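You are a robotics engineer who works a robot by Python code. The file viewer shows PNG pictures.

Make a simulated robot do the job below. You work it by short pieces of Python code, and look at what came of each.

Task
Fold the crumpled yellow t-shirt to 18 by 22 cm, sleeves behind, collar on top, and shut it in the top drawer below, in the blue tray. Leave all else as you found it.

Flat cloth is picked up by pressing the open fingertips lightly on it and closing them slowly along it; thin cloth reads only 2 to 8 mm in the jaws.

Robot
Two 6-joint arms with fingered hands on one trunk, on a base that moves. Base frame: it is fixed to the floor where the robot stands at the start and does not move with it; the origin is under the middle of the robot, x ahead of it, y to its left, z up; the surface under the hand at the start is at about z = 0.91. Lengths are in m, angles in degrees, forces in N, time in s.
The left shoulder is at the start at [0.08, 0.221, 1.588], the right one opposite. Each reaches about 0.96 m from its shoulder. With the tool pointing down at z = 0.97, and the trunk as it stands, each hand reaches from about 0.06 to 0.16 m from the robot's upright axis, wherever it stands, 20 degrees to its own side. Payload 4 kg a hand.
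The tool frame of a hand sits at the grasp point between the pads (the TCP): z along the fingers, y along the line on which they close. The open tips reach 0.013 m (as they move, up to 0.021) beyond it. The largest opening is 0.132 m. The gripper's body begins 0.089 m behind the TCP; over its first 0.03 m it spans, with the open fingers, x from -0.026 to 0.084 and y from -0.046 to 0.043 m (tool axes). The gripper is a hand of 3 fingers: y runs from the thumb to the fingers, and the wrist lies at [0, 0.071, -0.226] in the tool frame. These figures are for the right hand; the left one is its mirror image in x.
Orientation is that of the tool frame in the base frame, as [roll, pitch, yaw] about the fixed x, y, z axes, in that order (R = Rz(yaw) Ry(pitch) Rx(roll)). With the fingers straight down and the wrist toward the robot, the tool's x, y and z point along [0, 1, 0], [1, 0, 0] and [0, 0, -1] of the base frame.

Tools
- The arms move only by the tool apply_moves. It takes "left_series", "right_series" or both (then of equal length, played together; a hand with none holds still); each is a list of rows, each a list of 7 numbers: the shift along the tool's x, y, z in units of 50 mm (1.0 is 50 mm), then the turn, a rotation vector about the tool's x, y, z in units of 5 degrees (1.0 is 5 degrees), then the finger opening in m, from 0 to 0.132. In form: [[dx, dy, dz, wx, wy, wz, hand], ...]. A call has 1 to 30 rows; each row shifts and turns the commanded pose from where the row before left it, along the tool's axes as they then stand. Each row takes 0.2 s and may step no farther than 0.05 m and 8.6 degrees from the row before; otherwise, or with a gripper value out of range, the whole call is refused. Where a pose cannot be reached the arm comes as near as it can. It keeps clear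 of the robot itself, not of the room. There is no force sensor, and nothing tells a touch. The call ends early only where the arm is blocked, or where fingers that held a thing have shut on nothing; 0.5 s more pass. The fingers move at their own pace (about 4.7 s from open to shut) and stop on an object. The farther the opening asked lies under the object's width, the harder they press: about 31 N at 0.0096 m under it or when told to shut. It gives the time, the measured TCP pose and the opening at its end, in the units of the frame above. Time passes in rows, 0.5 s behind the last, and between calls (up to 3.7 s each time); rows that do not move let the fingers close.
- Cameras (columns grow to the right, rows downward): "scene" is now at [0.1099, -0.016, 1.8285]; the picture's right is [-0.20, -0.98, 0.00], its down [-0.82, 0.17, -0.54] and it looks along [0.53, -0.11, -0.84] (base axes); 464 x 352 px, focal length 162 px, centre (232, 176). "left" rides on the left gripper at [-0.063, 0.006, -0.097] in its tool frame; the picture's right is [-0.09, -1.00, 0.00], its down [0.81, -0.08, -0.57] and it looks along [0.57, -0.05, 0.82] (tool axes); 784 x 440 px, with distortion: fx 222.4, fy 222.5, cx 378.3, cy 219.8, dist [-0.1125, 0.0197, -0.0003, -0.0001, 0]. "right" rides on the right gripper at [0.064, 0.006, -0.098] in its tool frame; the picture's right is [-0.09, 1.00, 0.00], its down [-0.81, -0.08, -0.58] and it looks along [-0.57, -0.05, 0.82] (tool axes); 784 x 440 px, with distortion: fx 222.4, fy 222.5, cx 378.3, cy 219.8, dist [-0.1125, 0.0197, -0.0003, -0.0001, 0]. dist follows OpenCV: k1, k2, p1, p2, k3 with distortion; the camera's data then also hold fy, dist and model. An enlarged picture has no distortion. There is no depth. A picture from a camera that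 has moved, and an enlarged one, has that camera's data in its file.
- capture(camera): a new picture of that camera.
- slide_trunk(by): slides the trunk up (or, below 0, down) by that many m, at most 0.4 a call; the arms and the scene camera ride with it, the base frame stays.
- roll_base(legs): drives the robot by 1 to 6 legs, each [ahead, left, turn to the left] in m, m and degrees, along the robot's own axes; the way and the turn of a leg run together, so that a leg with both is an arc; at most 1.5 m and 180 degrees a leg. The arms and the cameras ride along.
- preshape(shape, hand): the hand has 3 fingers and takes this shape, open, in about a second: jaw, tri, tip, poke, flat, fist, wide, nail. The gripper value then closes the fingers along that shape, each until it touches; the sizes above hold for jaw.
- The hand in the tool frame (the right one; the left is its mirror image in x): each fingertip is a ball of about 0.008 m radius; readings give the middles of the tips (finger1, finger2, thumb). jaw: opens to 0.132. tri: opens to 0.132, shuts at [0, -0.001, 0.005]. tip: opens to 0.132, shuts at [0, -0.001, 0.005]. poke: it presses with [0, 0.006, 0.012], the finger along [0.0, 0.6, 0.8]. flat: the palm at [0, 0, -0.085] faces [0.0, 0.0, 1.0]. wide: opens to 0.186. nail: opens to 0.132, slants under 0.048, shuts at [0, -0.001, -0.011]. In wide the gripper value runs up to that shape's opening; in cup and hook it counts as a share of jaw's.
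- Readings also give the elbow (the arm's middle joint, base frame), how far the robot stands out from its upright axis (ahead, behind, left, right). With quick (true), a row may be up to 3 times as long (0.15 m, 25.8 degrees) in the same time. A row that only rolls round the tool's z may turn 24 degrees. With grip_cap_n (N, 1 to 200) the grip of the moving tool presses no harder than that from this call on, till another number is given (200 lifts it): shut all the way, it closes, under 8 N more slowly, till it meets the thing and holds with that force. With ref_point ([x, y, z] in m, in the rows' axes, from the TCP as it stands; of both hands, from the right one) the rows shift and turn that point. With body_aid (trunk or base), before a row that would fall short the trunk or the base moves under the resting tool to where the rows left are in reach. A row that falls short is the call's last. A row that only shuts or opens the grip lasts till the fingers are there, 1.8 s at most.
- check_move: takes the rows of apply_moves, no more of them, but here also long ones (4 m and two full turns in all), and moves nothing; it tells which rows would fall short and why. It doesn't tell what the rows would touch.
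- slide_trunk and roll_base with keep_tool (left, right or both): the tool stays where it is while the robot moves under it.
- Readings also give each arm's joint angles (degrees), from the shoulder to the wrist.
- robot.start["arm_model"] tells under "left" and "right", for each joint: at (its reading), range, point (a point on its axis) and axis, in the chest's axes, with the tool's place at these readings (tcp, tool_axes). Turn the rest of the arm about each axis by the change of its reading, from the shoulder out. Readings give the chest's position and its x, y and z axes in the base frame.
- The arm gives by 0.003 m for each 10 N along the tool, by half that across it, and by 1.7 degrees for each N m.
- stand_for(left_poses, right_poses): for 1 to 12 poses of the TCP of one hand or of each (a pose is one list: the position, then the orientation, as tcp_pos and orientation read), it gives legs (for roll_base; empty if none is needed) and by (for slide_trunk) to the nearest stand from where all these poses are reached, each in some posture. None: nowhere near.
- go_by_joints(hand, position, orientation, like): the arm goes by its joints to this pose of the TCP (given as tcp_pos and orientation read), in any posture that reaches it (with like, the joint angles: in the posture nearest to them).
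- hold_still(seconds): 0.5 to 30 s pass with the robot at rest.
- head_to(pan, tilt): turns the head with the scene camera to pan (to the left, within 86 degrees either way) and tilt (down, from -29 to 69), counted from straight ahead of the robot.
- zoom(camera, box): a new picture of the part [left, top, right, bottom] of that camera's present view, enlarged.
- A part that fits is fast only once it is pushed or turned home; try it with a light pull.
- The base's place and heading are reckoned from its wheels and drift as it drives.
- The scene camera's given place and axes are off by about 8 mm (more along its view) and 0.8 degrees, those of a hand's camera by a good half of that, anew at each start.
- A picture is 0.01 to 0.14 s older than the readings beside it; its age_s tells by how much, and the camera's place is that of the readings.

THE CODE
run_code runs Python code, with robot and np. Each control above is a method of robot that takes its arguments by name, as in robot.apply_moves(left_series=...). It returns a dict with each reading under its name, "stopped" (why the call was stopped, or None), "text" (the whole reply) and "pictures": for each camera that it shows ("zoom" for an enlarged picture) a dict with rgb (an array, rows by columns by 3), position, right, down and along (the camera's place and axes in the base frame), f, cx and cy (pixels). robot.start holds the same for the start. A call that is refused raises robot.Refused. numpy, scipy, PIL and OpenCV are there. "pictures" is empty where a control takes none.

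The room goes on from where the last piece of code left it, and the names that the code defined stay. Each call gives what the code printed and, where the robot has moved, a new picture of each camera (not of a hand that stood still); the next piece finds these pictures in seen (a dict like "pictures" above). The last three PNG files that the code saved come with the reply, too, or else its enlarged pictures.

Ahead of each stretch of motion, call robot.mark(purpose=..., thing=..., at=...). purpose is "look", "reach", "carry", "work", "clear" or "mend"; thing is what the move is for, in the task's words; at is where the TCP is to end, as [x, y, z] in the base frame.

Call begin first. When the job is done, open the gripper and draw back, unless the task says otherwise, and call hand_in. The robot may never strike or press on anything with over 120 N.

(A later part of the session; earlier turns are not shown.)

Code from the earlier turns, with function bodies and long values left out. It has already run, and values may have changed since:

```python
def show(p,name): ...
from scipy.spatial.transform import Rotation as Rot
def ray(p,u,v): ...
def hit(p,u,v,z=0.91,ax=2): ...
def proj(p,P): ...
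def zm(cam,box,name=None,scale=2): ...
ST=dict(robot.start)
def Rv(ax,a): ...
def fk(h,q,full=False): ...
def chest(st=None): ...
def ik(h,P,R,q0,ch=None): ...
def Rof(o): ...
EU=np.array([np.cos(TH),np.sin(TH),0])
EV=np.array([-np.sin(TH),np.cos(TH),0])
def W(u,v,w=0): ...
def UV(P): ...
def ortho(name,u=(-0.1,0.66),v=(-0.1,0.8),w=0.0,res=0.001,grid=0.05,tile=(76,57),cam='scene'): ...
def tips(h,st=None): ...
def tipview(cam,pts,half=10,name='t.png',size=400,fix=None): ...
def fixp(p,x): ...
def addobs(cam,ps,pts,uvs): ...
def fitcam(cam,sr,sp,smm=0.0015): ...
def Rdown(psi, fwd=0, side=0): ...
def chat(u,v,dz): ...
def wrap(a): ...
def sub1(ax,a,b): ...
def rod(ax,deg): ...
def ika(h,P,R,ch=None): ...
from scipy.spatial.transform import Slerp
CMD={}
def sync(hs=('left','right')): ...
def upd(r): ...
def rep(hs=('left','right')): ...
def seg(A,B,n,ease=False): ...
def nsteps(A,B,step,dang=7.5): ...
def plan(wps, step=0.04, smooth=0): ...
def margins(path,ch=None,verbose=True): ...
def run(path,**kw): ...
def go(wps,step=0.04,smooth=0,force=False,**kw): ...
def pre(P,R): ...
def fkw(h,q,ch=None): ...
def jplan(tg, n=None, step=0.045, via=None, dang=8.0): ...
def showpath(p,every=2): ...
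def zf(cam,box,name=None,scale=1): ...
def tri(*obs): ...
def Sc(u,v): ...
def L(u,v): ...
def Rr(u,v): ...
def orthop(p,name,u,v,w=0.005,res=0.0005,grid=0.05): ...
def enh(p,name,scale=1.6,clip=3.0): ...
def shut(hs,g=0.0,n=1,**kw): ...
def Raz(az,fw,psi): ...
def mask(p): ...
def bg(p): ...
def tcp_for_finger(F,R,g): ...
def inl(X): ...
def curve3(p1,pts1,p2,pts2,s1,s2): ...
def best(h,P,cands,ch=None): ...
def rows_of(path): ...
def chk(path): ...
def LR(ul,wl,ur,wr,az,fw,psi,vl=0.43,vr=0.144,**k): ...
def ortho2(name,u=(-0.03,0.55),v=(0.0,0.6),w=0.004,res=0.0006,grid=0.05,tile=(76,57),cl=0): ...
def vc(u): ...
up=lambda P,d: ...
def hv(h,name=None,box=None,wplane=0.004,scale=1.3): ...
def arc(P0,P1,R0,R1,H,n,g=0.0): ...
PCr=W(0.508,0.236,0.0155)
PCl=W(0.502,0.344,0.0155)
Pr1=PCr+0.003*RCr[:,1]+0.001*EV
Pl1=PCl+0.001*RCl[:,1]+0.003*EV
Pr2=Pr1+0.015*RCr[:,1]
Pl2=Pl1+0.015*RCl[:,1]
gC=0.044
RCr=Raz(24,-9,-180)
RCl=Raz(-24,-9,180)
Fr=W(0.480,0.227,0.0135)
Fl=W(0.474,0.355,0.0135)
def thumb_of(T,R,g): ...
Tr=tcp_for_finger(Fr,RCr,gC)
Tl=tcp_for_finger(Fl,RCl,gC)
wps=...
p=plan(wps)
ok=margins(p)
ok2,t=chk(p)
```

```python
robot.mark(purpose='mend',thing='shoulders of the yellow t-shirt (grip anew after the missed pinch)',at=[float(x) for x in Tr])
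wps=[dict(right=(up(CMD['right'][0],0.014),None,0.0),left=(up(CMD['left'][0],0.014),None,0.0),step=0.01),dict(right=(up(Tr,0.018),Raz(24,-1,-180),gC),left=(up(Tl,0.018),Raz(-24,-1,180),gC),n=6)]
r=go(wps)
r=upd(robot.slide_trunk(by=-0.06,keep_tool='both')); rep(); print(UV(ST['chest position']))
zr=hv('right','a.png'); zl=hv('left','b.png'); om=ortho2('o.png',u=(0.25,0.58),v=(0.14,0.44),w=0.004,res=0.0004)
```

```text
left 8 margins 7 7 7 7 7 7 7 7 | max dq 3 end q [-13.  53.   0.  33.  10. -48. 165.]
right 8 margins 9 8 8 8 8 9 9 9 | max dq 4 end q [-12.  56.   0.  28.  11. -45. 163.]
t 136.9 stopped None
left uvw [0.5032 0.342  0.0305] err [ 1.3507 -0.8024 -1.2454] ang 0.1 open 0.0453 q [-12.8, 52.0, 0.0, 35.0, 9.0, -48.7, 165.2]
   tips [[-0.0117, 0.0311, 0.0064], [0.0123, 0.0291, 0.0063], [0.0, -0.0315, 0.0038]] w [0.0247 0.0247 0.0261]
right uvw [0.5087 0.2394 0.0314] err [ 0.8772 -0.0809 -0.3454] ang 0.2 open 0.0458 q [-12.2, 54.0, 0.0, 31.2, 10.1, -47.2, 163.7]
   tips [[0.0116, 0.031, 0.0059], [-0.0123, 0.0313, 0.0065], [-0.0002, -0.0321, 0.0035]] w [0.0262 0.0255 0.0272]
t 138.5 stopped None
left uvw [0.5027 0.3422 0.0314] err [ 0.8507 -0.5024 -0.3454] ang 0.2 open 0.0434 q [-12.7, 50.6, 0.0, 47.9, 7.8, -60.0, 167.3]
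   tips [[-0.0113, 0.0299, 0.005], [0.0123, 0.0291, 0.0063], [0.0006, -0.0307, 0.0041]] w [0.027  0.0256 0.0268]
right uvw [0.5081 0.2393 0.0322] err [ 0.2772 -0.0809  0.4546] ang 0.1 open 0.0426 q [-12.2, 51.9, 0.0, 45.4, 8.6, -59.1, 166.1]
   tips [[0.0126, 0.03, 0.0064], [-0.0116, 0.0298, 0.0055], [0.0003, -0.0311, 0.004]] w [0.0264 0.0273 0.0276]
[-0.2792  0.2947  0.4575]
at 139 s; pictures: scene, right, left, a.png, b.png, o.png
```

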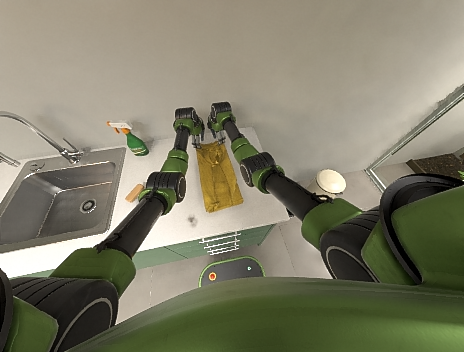

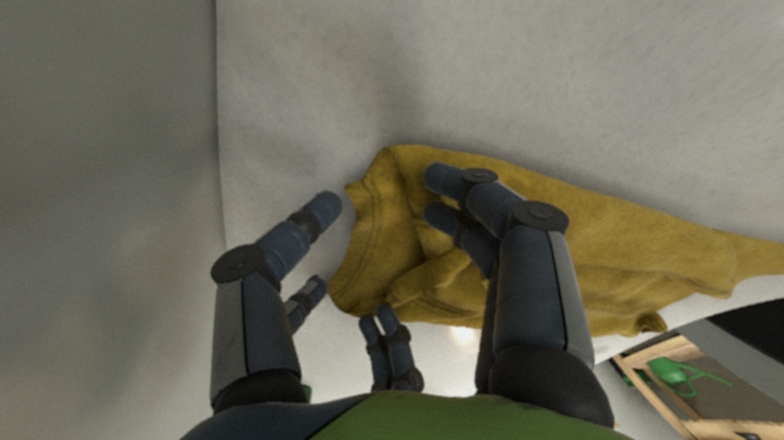

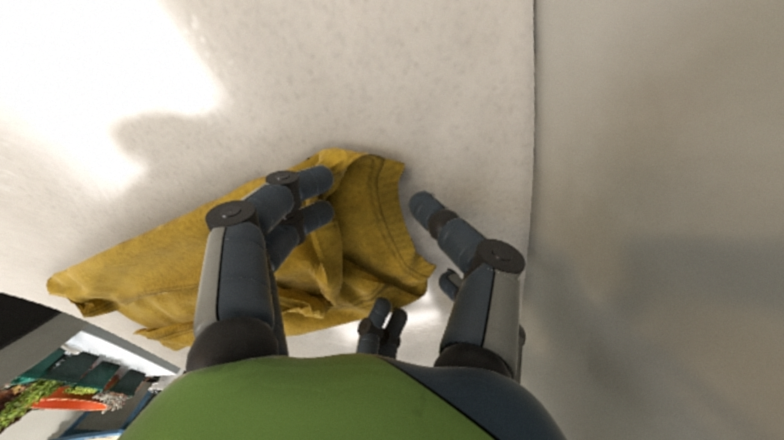

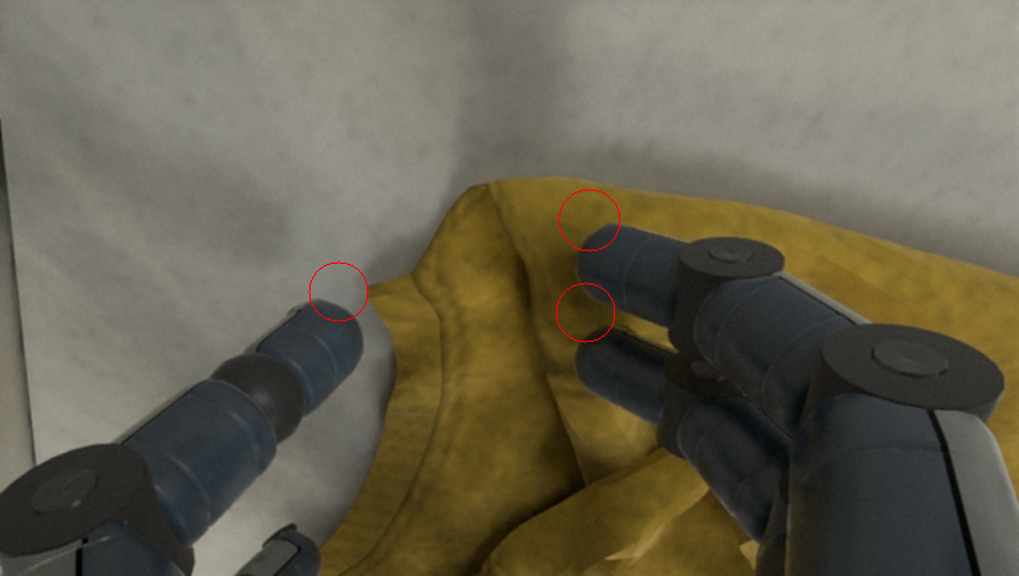

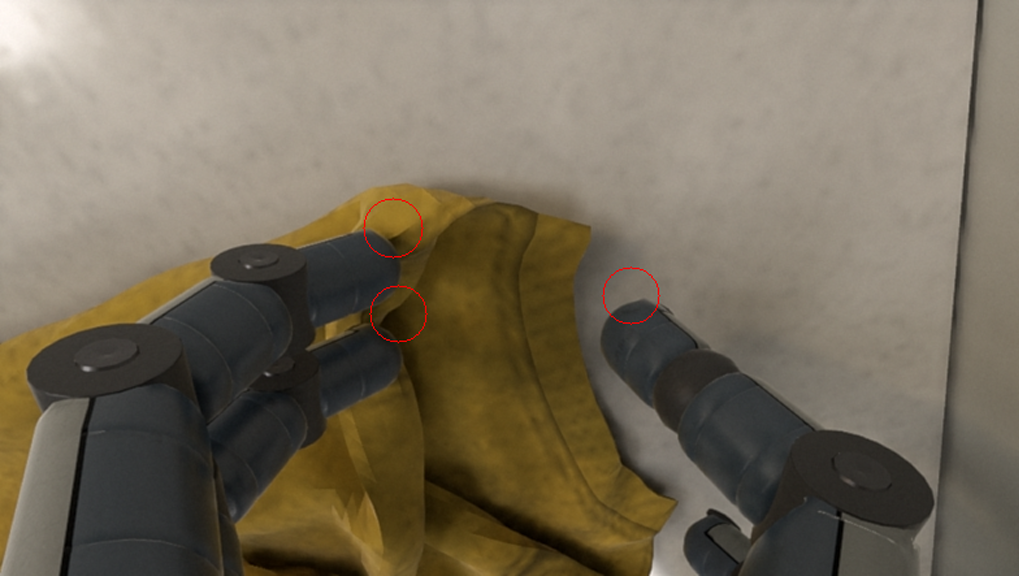

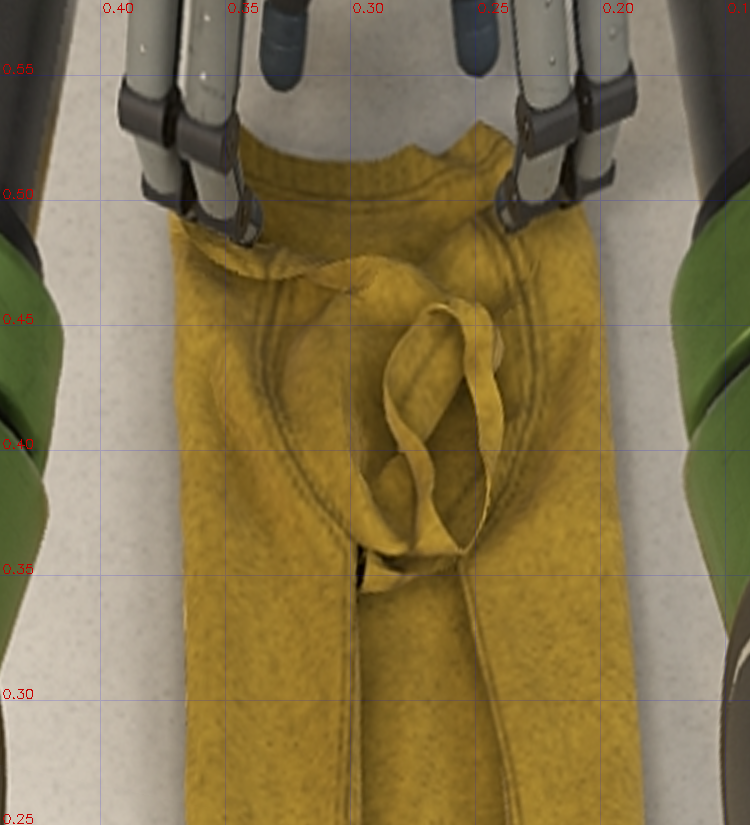

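```python
gC=0.048
RCr=Raz(25,-8,-180); RCl=Raz(-26,-8,180)
Fr=W(0.485,0.225,0.0135); Fl=W(0.478,0.358,0.0135)
Tr=tcp_for_finger(Fr,RCr,gC); Tl=tcp_for_finger(Fl,RCl,gC)
print(UV(Tr),UV(thumb_of(Tr,RCr,gC)),UV(Tl),UV(thumb_of(Tl,RCl,gC)))
wps=[dict(right=(up(Tr,0.02),Raz(25,-4,-180),gC),left=(up(Tl,0.034)+0.004*EU,Raz(-26,-2,180),gC),n=2),dict(right=(up(Tr,0.018),RCr,gC),left=(up(Tl,0.034),Raz(-26,-6,180),gC),n=2)]
p=plan(wps); ok=margins(p); ok2,t=chk(p); print(ok2,t)
if ok2:
    r=run(p); rep(); zr=hv('right','a.png'); zl=hv('left','b.png'); om=ortho2('o.png',u=(0.25,0.58),v=(0.14,0.44),w=0.004,res=0.0004)
```

```text
[0.5144 0.2387 0.014 ] [0.5439 0.2525 0.0054] [0.5071 0.3438 0.014 ] [0.5364 0.3295 0.0054]
left 4 margins 6 8 7 7 | max dq 4 end q [-13.  59.   0.  34.   8. -60. 165.]
right 4 margins 7 8 8 -7 | max dq 10 end q [-12.  69.   0.  12.   9. -50. 163.]
True every row is in reach
left fingertips at the last pose, as now bent (base frame): [[1.053, -0.04, 0.955], [1.04, -0.06, 0.954], [1.098, -0.082, 0.949]]
right fingertips at the last pose, as now bent (base frame): [[1.043, -0.192, 0.94], [1.035, -0.169, 0.94], [1.096, -0.161, 0.933]]
t 140.0 stopped None
left uvw [0.5088 0.3427 0.0468] err [ 1.5338 -1.3131 -1.1978] ang 0.1 open 0.0466 q [-12.7, 58.4, 0.0, 35.9, 8.5, -61.1, 164.9]
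   tips [[-0.0123, 0.0321, 0.0054], [0.012, 0.0312, 0.0059], [0.0001, -0.0332, 0.0037]] w [0.0448 0.0442 0.0397]
right uvw [0.517  0.2389 0.0313] err [ 2.6179 -0.0145 -0.6978] ang 0.8 open 0.0464 q [-12.3, 69.3, 0.0, 11.2, 9.4, -48.5, 163.0]
   tips [[0.0114, 0.0317, 0.0065], [-0.0123, 0.0317, 0.0066], [-0.0006, -0.0329, 0.0039]] w [0.0288 0.0288 0.0233]
at 140 s; pictures: scene, right, left, a.png, b.png, o.png
```

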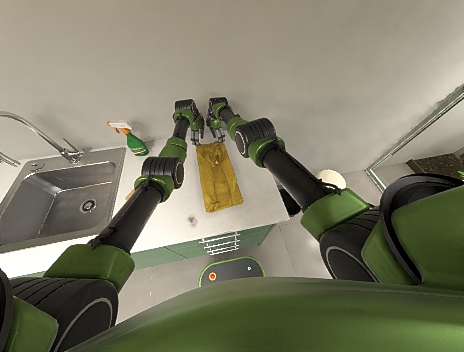

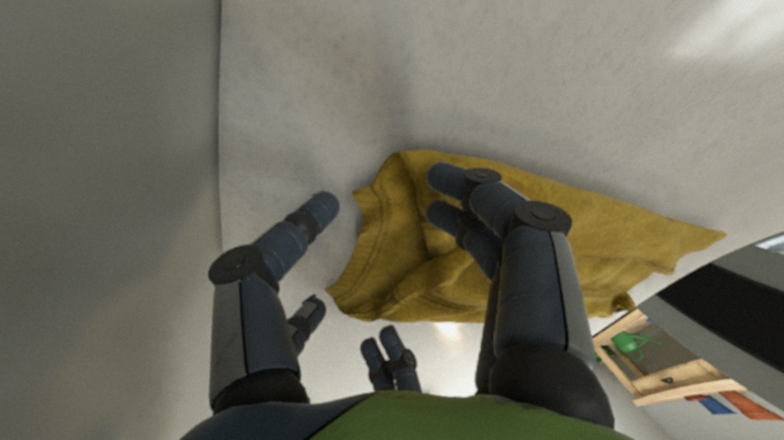

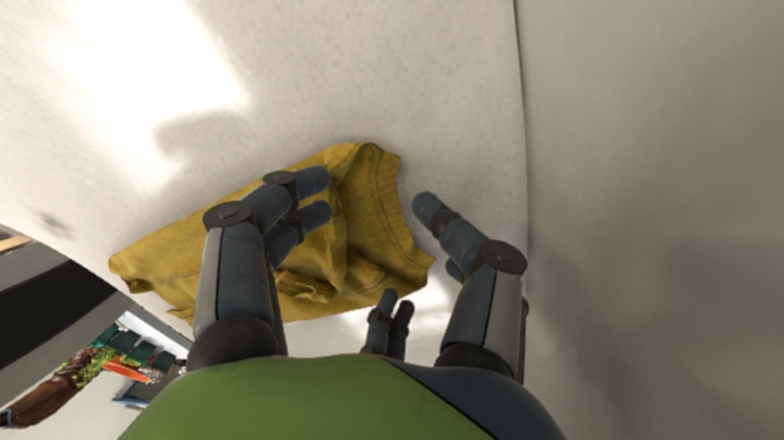

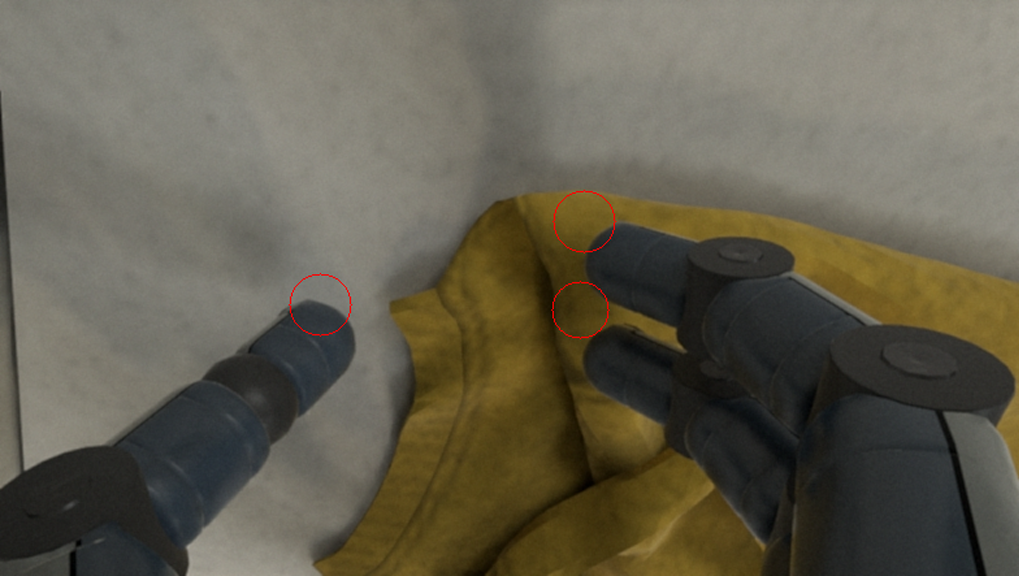

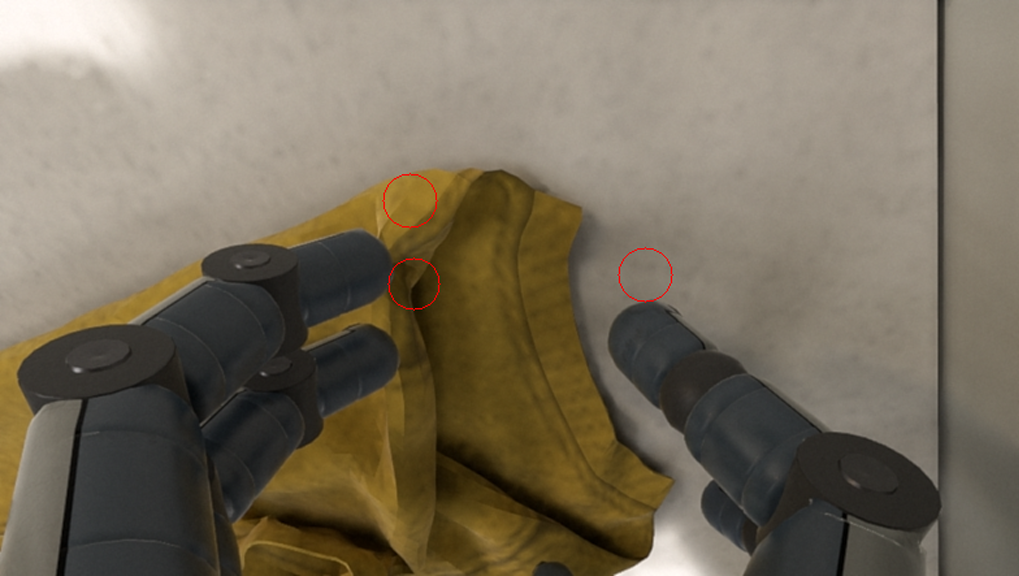

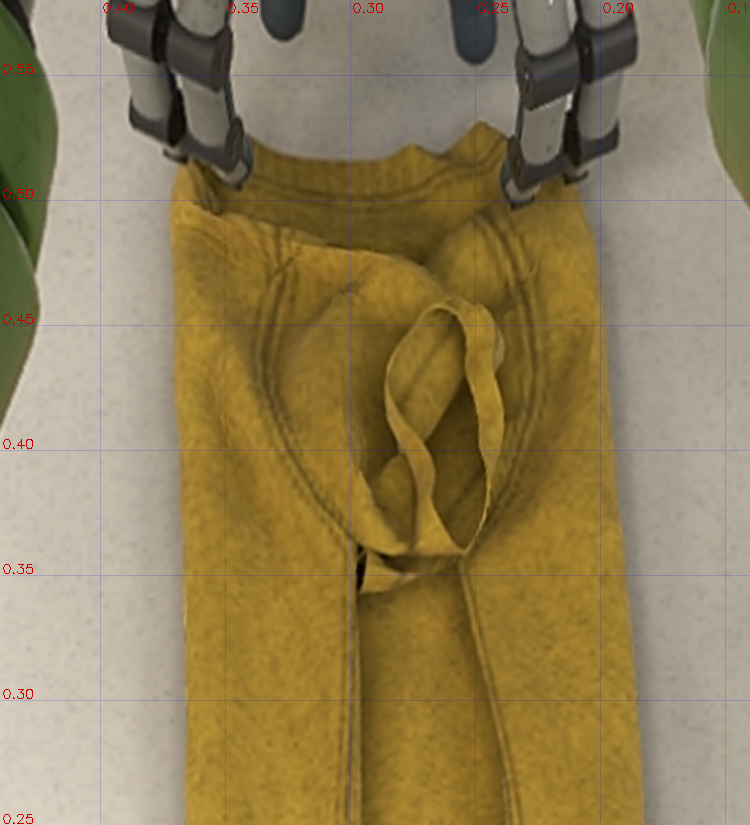

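```python
robot.mark(purpose='reach',thing='shoulders of the yellow t-shirt',at=[float(x) for x in W(0.495,0.23,0.015)])
gl=0.054
Fr=W(0.481,0.225,0.0132); Fl=W(0.468,0.358,0.0135)
Tr=tcp_for_finger(Fr,RCr,gC); Tl=tcp_for_finger(Fl,RCl,gl)
RCr2=Raz(25,-12,-180); RCl2=Raz(-26,-12,180)
Fr2=Fr-0.002*RCr[:,1]*[1,1,0]; Fl2=Fl-0.008*RCl[:,1]*[1,1,0]
wps=[dict(right=(up(Tr,0.014),RCr,gC),left=(up(Tl,0.026),RCl,gl),n=2),dict(right=(Tr,RCr,gC),left=(Tl,RCl,gl),step=0.008),dict(right=(tcp_for_finger(Fr2,RCr2,0.024),RCr2,0.024),left=(tcp_for_finger(Fl2,RCl2,0.024),RCl2,0.024),n=6)]
p=plan(wps); ok=margins(p); ok2,t=chk(p); print(ok2)
if ok2:
    r=run(p); rep(); zr=hv('right','a.png'); zl=hv('left','b.png')
```

```text
left 12 margins 7 7 7 7 8 8 8 8 -3 -5 -6 -7 | max dq 5 end q [-13.  68.   0.  12.   7. -52. 164.]
right 12 margins -6 -4 -5 -6 -7 -8 -9 -10 -11 -12 -13 -14 | max dq 1 end q [-13.  68.   0.  12.   7. -53. 164.]
True
t 143.0 stopped None
left uvw [0.4961 0.3439 0.0184] err [ 2.2523 -1.8038  4.1675] ang 1.1 open 0.0235 q [-13.3, 68.6, 0.0, 10.8, 7.6, -50.9, 164.0]
   tips [[-0.0114, 0.0203, 0.0051], [0.0121, 0.0193, 0.0045], [-0.0003, -0.0189, 0.0023]] w [0.0173 0.0176 0.0126]
right uvw [0.5016 0.235  0.0169] err [0.1634 0.4584 2.9675] ang 2.4 open 0.0226 q [-12.5, 66.0, 0.0, 15.8, 8.1, -52.1, 164.1]
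   tips [[0.0119, 0.0195, 0.0056], [-0.0115, 0.0202, 0.0058], [-0.0002, -0.0179, 0.0033]] w [0.0146 0.0145 0.0107]
at 143 s; pictures: scene, right, left, a.png, b.png
```

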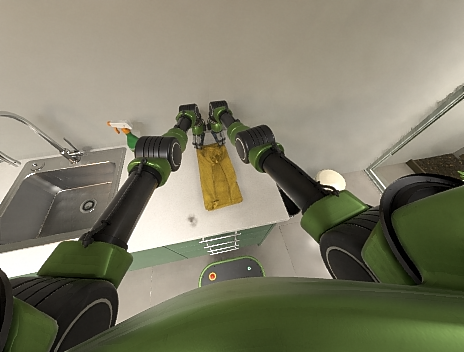

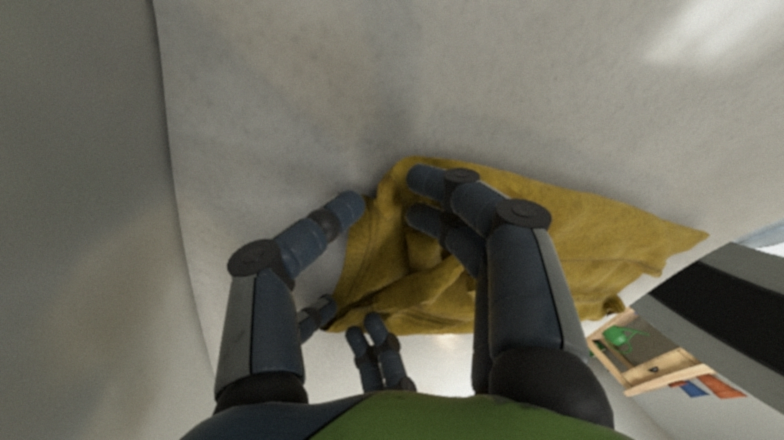

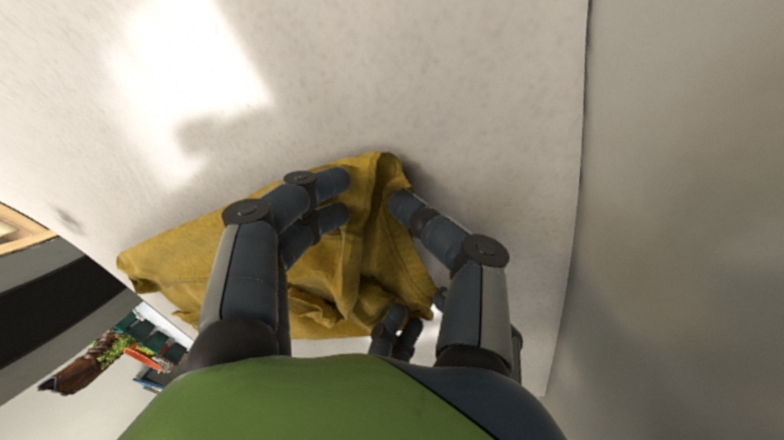

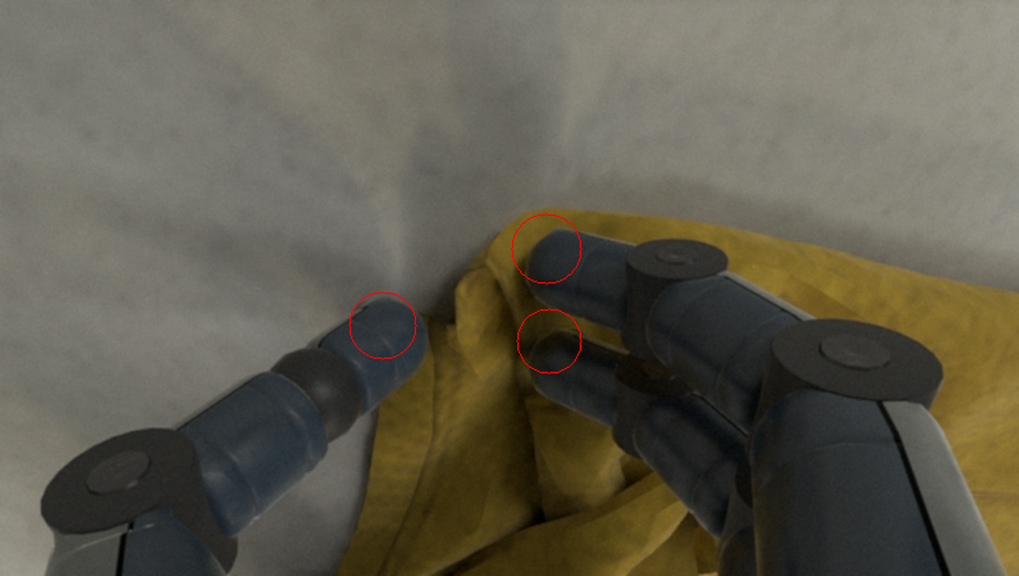

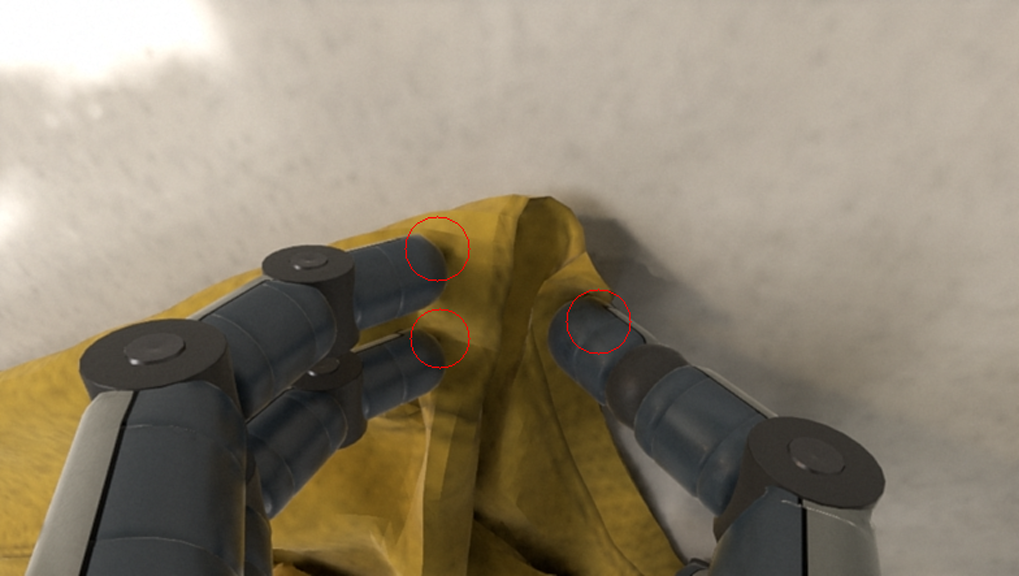

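```python
Pr,Pl=CMD['right'][0],CMD['left'][0]
wps=[dict(right=(up(Pr,0.0005)+0.004*RCr2[:,1]*[1,1,0],None,0.0),left=(up(Pl,0.001)+0.003*RCl2[:,1]*[1,1,0],None,0.0),n=5)]
r=go(wps,force=True); r=shut(['left','right'],0.0,1); zr=hv('right','a.png'); zl=hv('left','b.png')
```

```text
left 5 margins -9 -8 -8 -7 -7 | max dq 0 end q [-13.  68.   0.  12.   7. -53. 164.]
right 5 margins -15 -15 -14 -13 -12 | max dq 0 end q [-12.  68.   0.  12.   7. -53. 164.]
t 145.5 stopped None
left uvw [0.4944 0.3452 0.0146] err [ 3.2408 -1.9588 -0.6325] ang 0.5 open 0.0094 q [-13.2, 66.4, 0.0, 14.7, 7.4, -53.2, 164.3]
   tips [[-0.0123, 0.0075, 0.0038], [0.0124, 0.0071, 0.0029], [0.0004, -0.005, 0.0]] w [0.0124 0.0132 0.0136]
right uvw [0.4986 0.2335 0.0155] err [0.7628 0.5323 1.0675] ang 2.5 open 0.0074 q [-12.4, 61.2, 0.0, 25.4, 7.6, -56.8, 164.8]
   tips [[0.0121, 0.0062, 0.0034], [-0.0123, 0.0056, 0.0025], [-0.0003, -0.0063, 0.0014]] w [0.0132 0.014  0.0131]
t 146.0 stopped None
left uvw [0.4943 0.3453 0.0146] err [ 3.1408 -1.8588 -0.6325] ang 0.5 open 0.0091 q [-13.2, 66.4, 0.0, 14.8, 7.4, -53.3, 164.3]
   tips [[-0.0123, 0.0075, 0.0038], [0.0124, 0.0071, 0.0029], [0.0004, -0.005, 0.0]] w [0.0124 0.0132 0.0136]
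right uvw [0.4984 0.2335 0.0154] err [0.5628 0.5323 0.9675] ang 2.4 open 0.0074 q [-12.4, 61.2, 0.0, 25.4, 7.6, -56.8, 164.8]
   tips [[0.0121, 0.0062, 0.0034], [-0.0123, 0.0056, 0.0025], [-0.0003, -0.0063, 0.0014]] w [0.0131 0.0139 0.013 ]
at 146 s; pictures: scene, right, left, a.png, b.png
```

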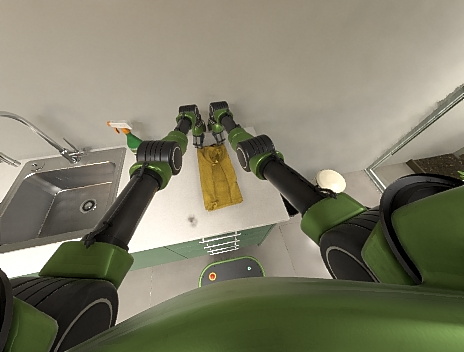

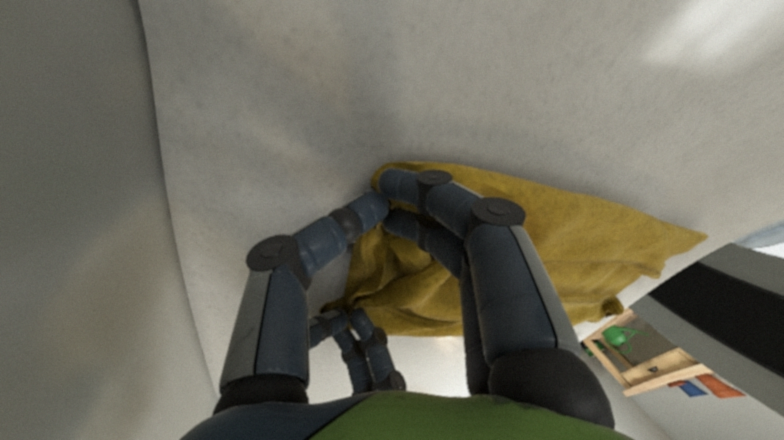

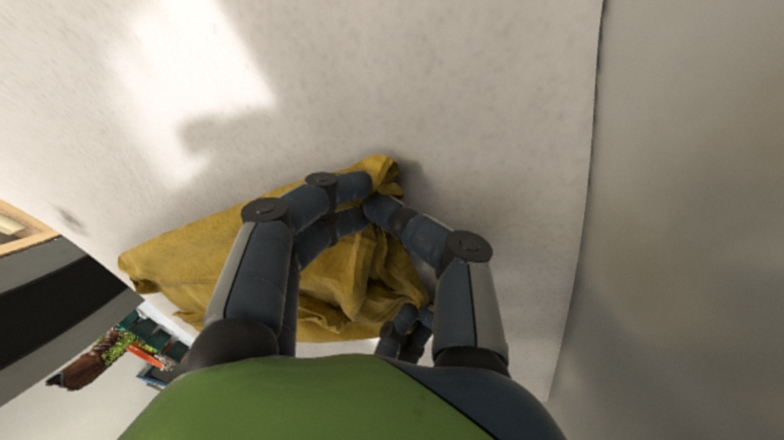

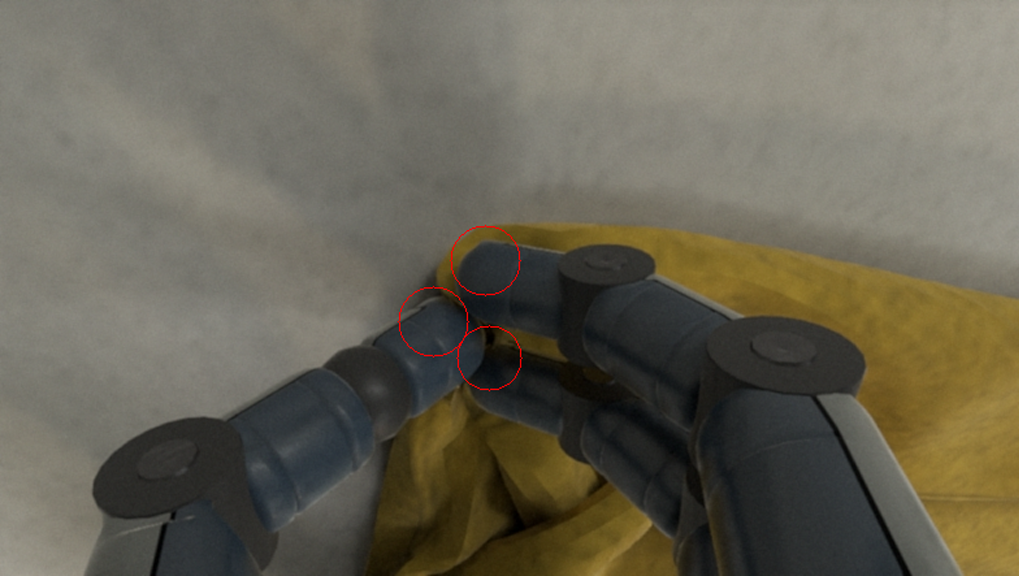

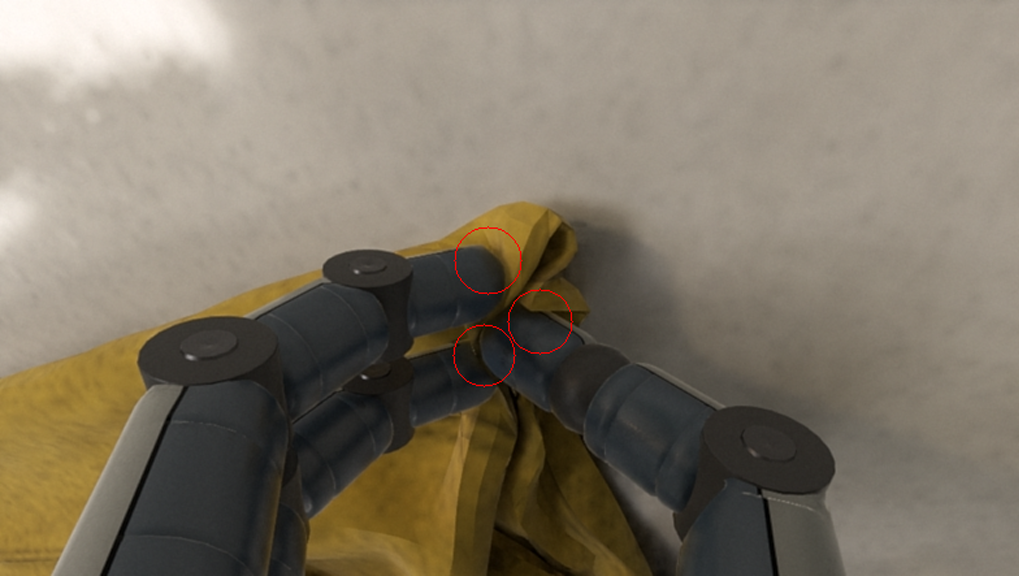

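```python
robot.mark(purpose='work',thing='collar half of the yellow t-shirt (fold over the hem half)',at=[float(x) for x in W(0.11,0.21,0.04)])
wps=[dict(right=(W(0.488,0.232,0.033),Raz(26,-3,-180),0),left=(W(0.482,0.346,0.033),Raz(-26,-3,180),0),step=0.01),dict(right=(W(0.45,0.229,0.062),Raz(30,8,-180),0),left=(W(0.444,0.345,0.062),Raz(-30,8,180),0),step=0.016)]
r=go(wps,force=True); zr=hv('right','a.png'); zl=hv('left','b.png'); om=ortho2('o.png',u=(0.0,0.58),v=(0.0,0.6),w=0.006)
```

```text
left 6 margins 7 7 6 7 9 10 | max dq 11 end q [-12.  35.   0.  79.  14. -68. 162.]
right 6 margins 8 8 8 9 10 11 | max dq 13 end q [-11.  35.   0.  78.  16. -68. 161.]
t 148.5 stopped None
left uvw [0.4434 0.3445 0.0608] err [-0.63   -0.3994 -1.2   ] ang 0.7 open 0.0082 q [-12.0, 33.7, 0.0, 81.0, 14.3, -67.8, 162.6]
   tips [[-0.0123, 0.0075, 0.0038], [0.0124, 0.0071, 0.0029], [0.0, -0.0042, 0.0005]] w [0.0559 0.0569 0.0609]
right uvw [0.4475 0.2288 0.0599] err [-2.4719  0.0923 -2.1   ] ang 2.1 open 0.0066 q [-10.6, 33.0, 0.0, 81.6, 15.8, -66.7, 160.8]
   tips [[0.0121, 0.0062, 0.0034], [-0.0123, 0.0056, 0.0025], [-0.0003, -0.0063, 0.0014]] w [0.0555 0.0564 0.0596]
at 149 s; pictures: scene, right, left, a.png, b.png, o.png
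```

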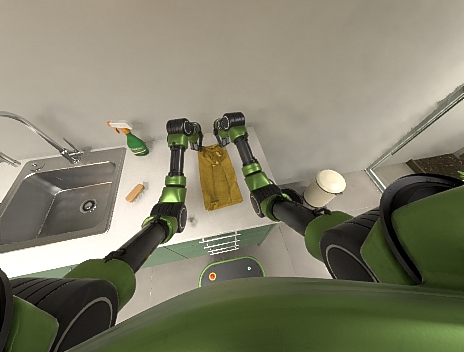

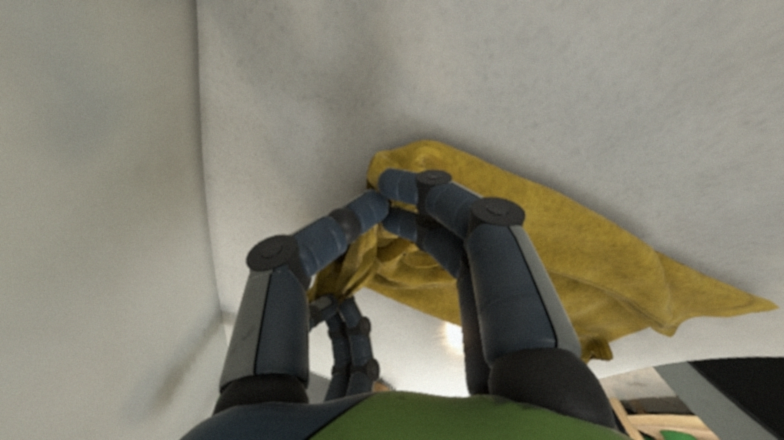

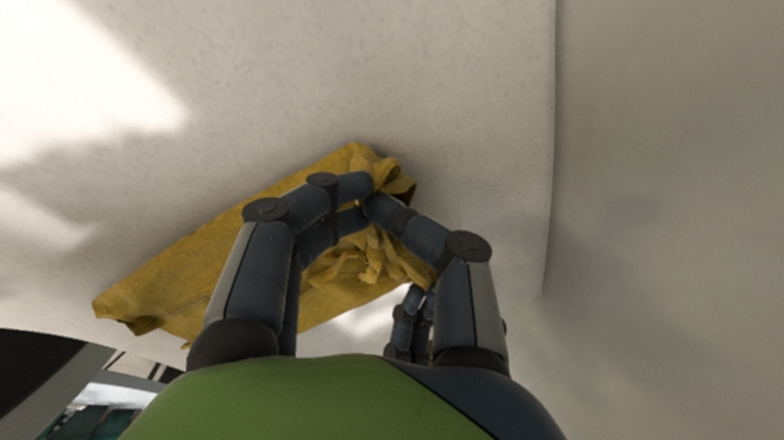

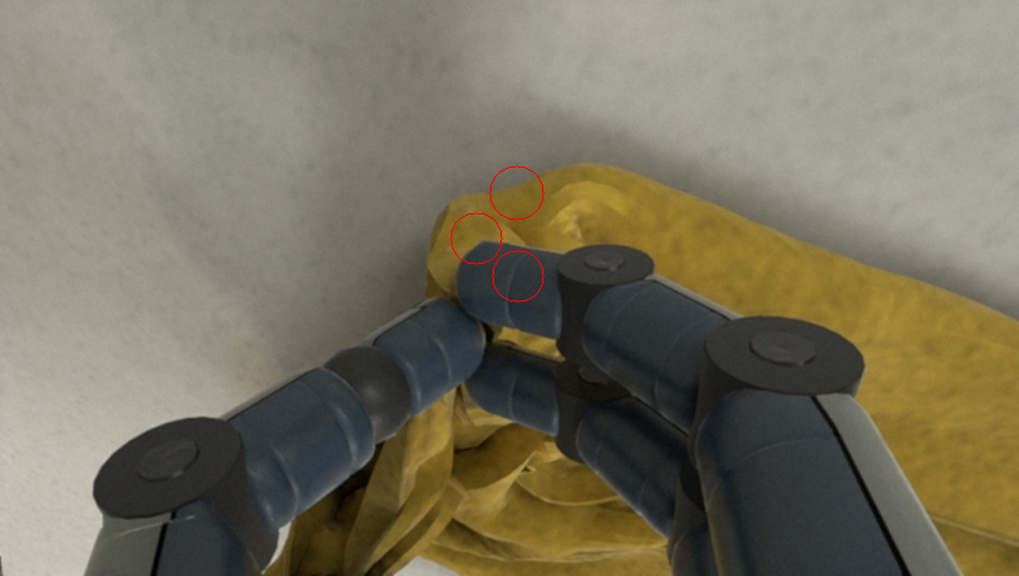

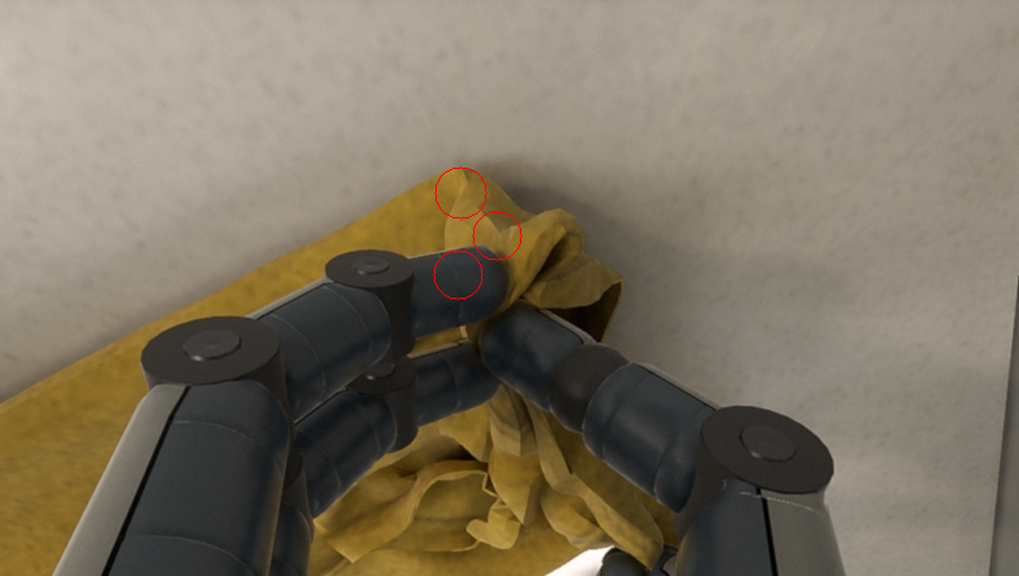

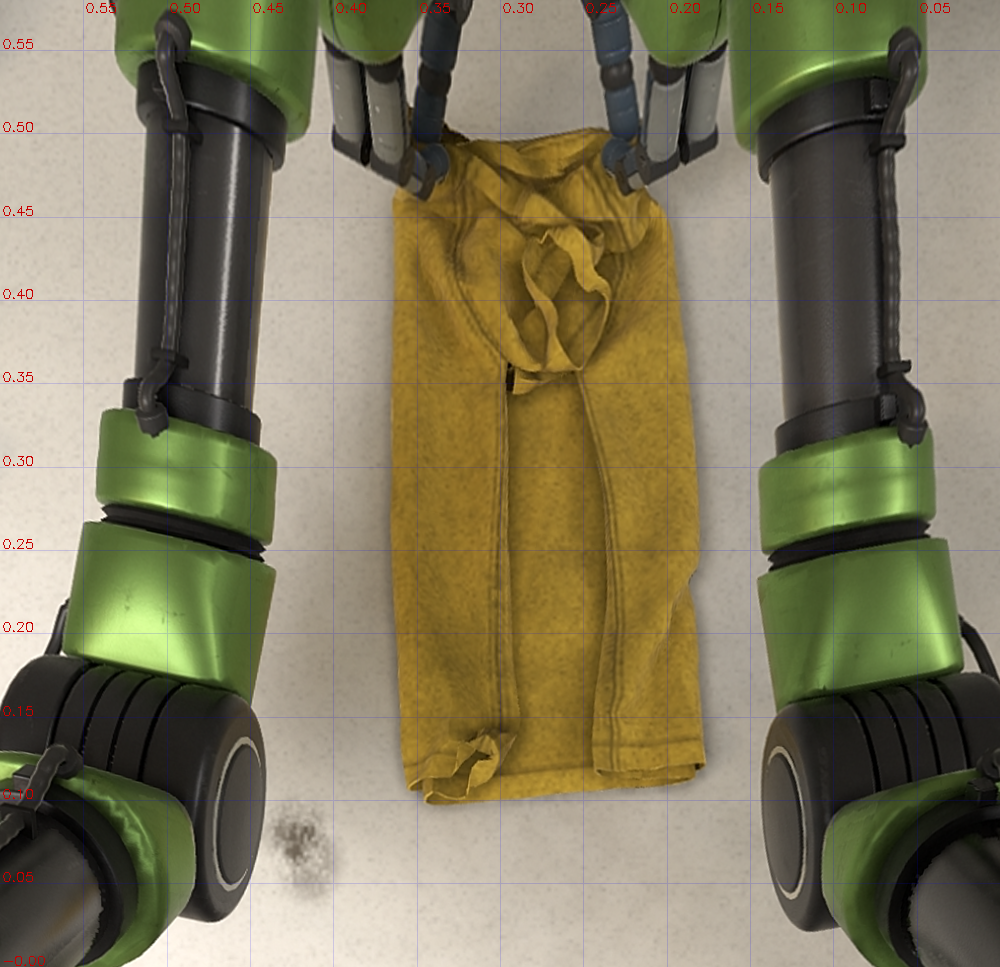

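```python
sync(['right'])
ErC=W(0.135,0.212,0.045); ElC=W(0.128,0.327,0.045)
def foldpath(azr,fwr,rr,azl,fwl,rl,n=20):
    out={}
    for h,E,Re in (('right',ErC,Raz(azr,fwr,-180+rr)),('left',ElC,Raz(-azl,fwl,180-rl))):
        P0,R0=CMD[h]; sl=Slerp([0,1],Rot.from_matrix([R0,Re])); pts=[]
        for i in range(1,n+1):
            t=i/n; a0=0.55; a=a0+(np.pi-a0)*t; s=(np.cos(a0)-np.cos(a))/(np.cos(a0)+1); s=0.3*t+0.7*s
            hh=0.075*np.sin(np.pi*s)**0.9
            pts.append((P0+(E-P0)*s+[0,0,hh],sl(min(1,s*1.1)).as_matrix(),0.0))
        out[h]=pts
    return out
for cfg in ((35,35,0),(45,35,0),(55,35,0),(45,45,0),(55,45,0),(60,40,-15),(70,45,-25),(45,25,0),(35,35,15)):
    p=foldpath(*cfg,*cfg); m={h:int(min(ika(h,P,R)[0][1] for P,R,g in p[h])) for h in p}; ok,t=chk(p)
    print(cfg,m,ok,[l[:110] for l in t.split('\n') if 'short' in l], ika('right',*p['right'][-1][:2])[0][0].round(),ika('left',*p['left'][-1][:2])[0][0].round())
```

```text
(35, 35, 0) {'right': 8, 'left': 4} True [] [ -9. -28.   0. 138.  38. -43. 143.] [-24. -27.   0. 137.  17. -37. 163.]
(45, 35, 0) {'right': 10, 'left': 9} True [] [ -2. -25.   0. 136.  54. -56. 129.] [-16. -25.   0. 136.  41. -46. 141.]
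(55, 35, 0) {'right': 11, 'left': 9} True [] [  4. -21.   0. 133.  63. -69. 122.] [ -9. -22.   0. 134.  55. -58. 128.]
(45, 45, 0) {'right': 11, 'left': 9} True [] [  3. -29.   0. 132.  72. -51. 112.] [-12. -30.   0. 133.  63. -37. 120.]
(55, 45, 0) {'right': 12, 'left': 10} True [] [  9. -24.   0. 129.  77. -66. 109.] [ -4. -25.   0. 130.  72. -54. 113.]
(60, 40, -15) {'right': 11, 'left': 8} True [] [  6. -22.   0. 132.  66. -63. 128.] [ -7. -24.   0. 133.  59. -52. 134.]
(70, 45, -25) {'right': 10, 'left': 7} True [] [ 10. -20.   0. 127.  74. -68. 130.] [ -1. -22.   0. 129.  69. -57. 133.]
(45, 25, 0) {'right': 9, 'left': 8} True [] [ -6. -20.   0. 138.  39. -65. 142.] [-19. -19.   0. 137.  28. -59. 153.]
(35, 35, 15) {'right': 9, 'left': 9} True [] [ -5. -26.   0. 137.  50. -54. 123.] [-19. -26.   0. 137.  36. -44. 136.]
at 149 s; pictures: scene
```

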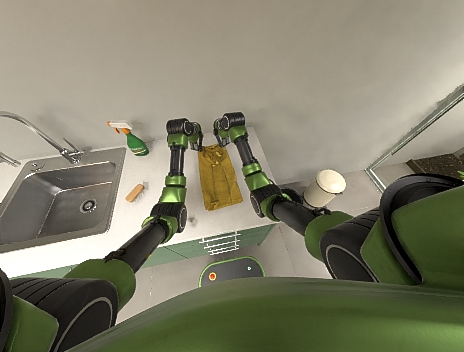

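```python
pf=foldpath(41,38,0,43,38,0,n=22); margins(pf); showpath(pf,2)
r=run({h:pf[h][:20] for h in pf}); rep(); om=ortho2('o.png',u=(0.0,0.45),v=(0.05,0.5),w=0.02,res=0.0005); zr=zf('right',[150,60,640,400],'a.png',1.2); zl=zf('left',[150,60,640,400],'b.png',1.2)
```

```text
right 22 margins 11 11 11 11 11 11 11 11 12 13 14 16 14 12 11 11 10 10 10 10 11 11 | max dq 5 end q [ -3. -28.   0. 136.  54. -48. 128.]
left 22 margins 9 9 9 9 9 9 9 9 9 10 11 12 14 13 12 11 11 11 11 11 11 11 | max dq 5 end q [-16. -27.   0. 136.  43. -40. 139.]
right (0.44 0.23 0.07) (0.41 0.23 0.09) (0.37 0.22 0.11) (0.34 0.22 0.12) (0.30 0.22 0.13) (0.27 0.22 0.12) (0.23 0.22 0.11) (0.20 0.22 0.10) (0.18 0.21 0.08) (0.16 0.21 0.06) (0.14 0.21 0.05)
left (0.43 0.34 0.07) (0.40 0.34 0.09) (0.37 0.34 0.11) (0.34 0.34 0.12) (0.30 0.34 0.13) (0.26 0.33 0.13) (0.23 0.33 0.11) (0.20 0.33 0.10) (0.17 0.33 0.08) (0.15 0.33 0.06) (0.13 0.33 0.05)
t 153.7 stopped None
left uvw [0.1405 0.3271 0.0529] err [ 0.4979 -0.6585 -3.7161] ang 0.4 open 0.0077 q [-15.2, -25.2, 0.0, 135.6, 42.8, -42.0, 139.3]
   tips [[-0.0123, 0.0075, 0.0038], [0.0124, 0.0071, 0.0029], [-0.0002, -0.0038, -0.0007]] w [0.0453 0.0462 0.0558]
right uvw [0.1473 0.2111 0.0562] err [ 0.3917 -1.6267 -0.3369] ang 0.2 open 0.0066 q [-2.9, -25.5, 0.0, 136.6, 52.3, -50.1, 130.8]
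   tips [[0.0121, 0.0062, 0.0034], [-0.0123, 0.0056, 0.0025], [-0.0003, -0.0063, 0.0014]] w [0.0497 0.0507 0.059 ]
at 154 s; pictures: scene, right, left, o.png, a.png, b.png
```

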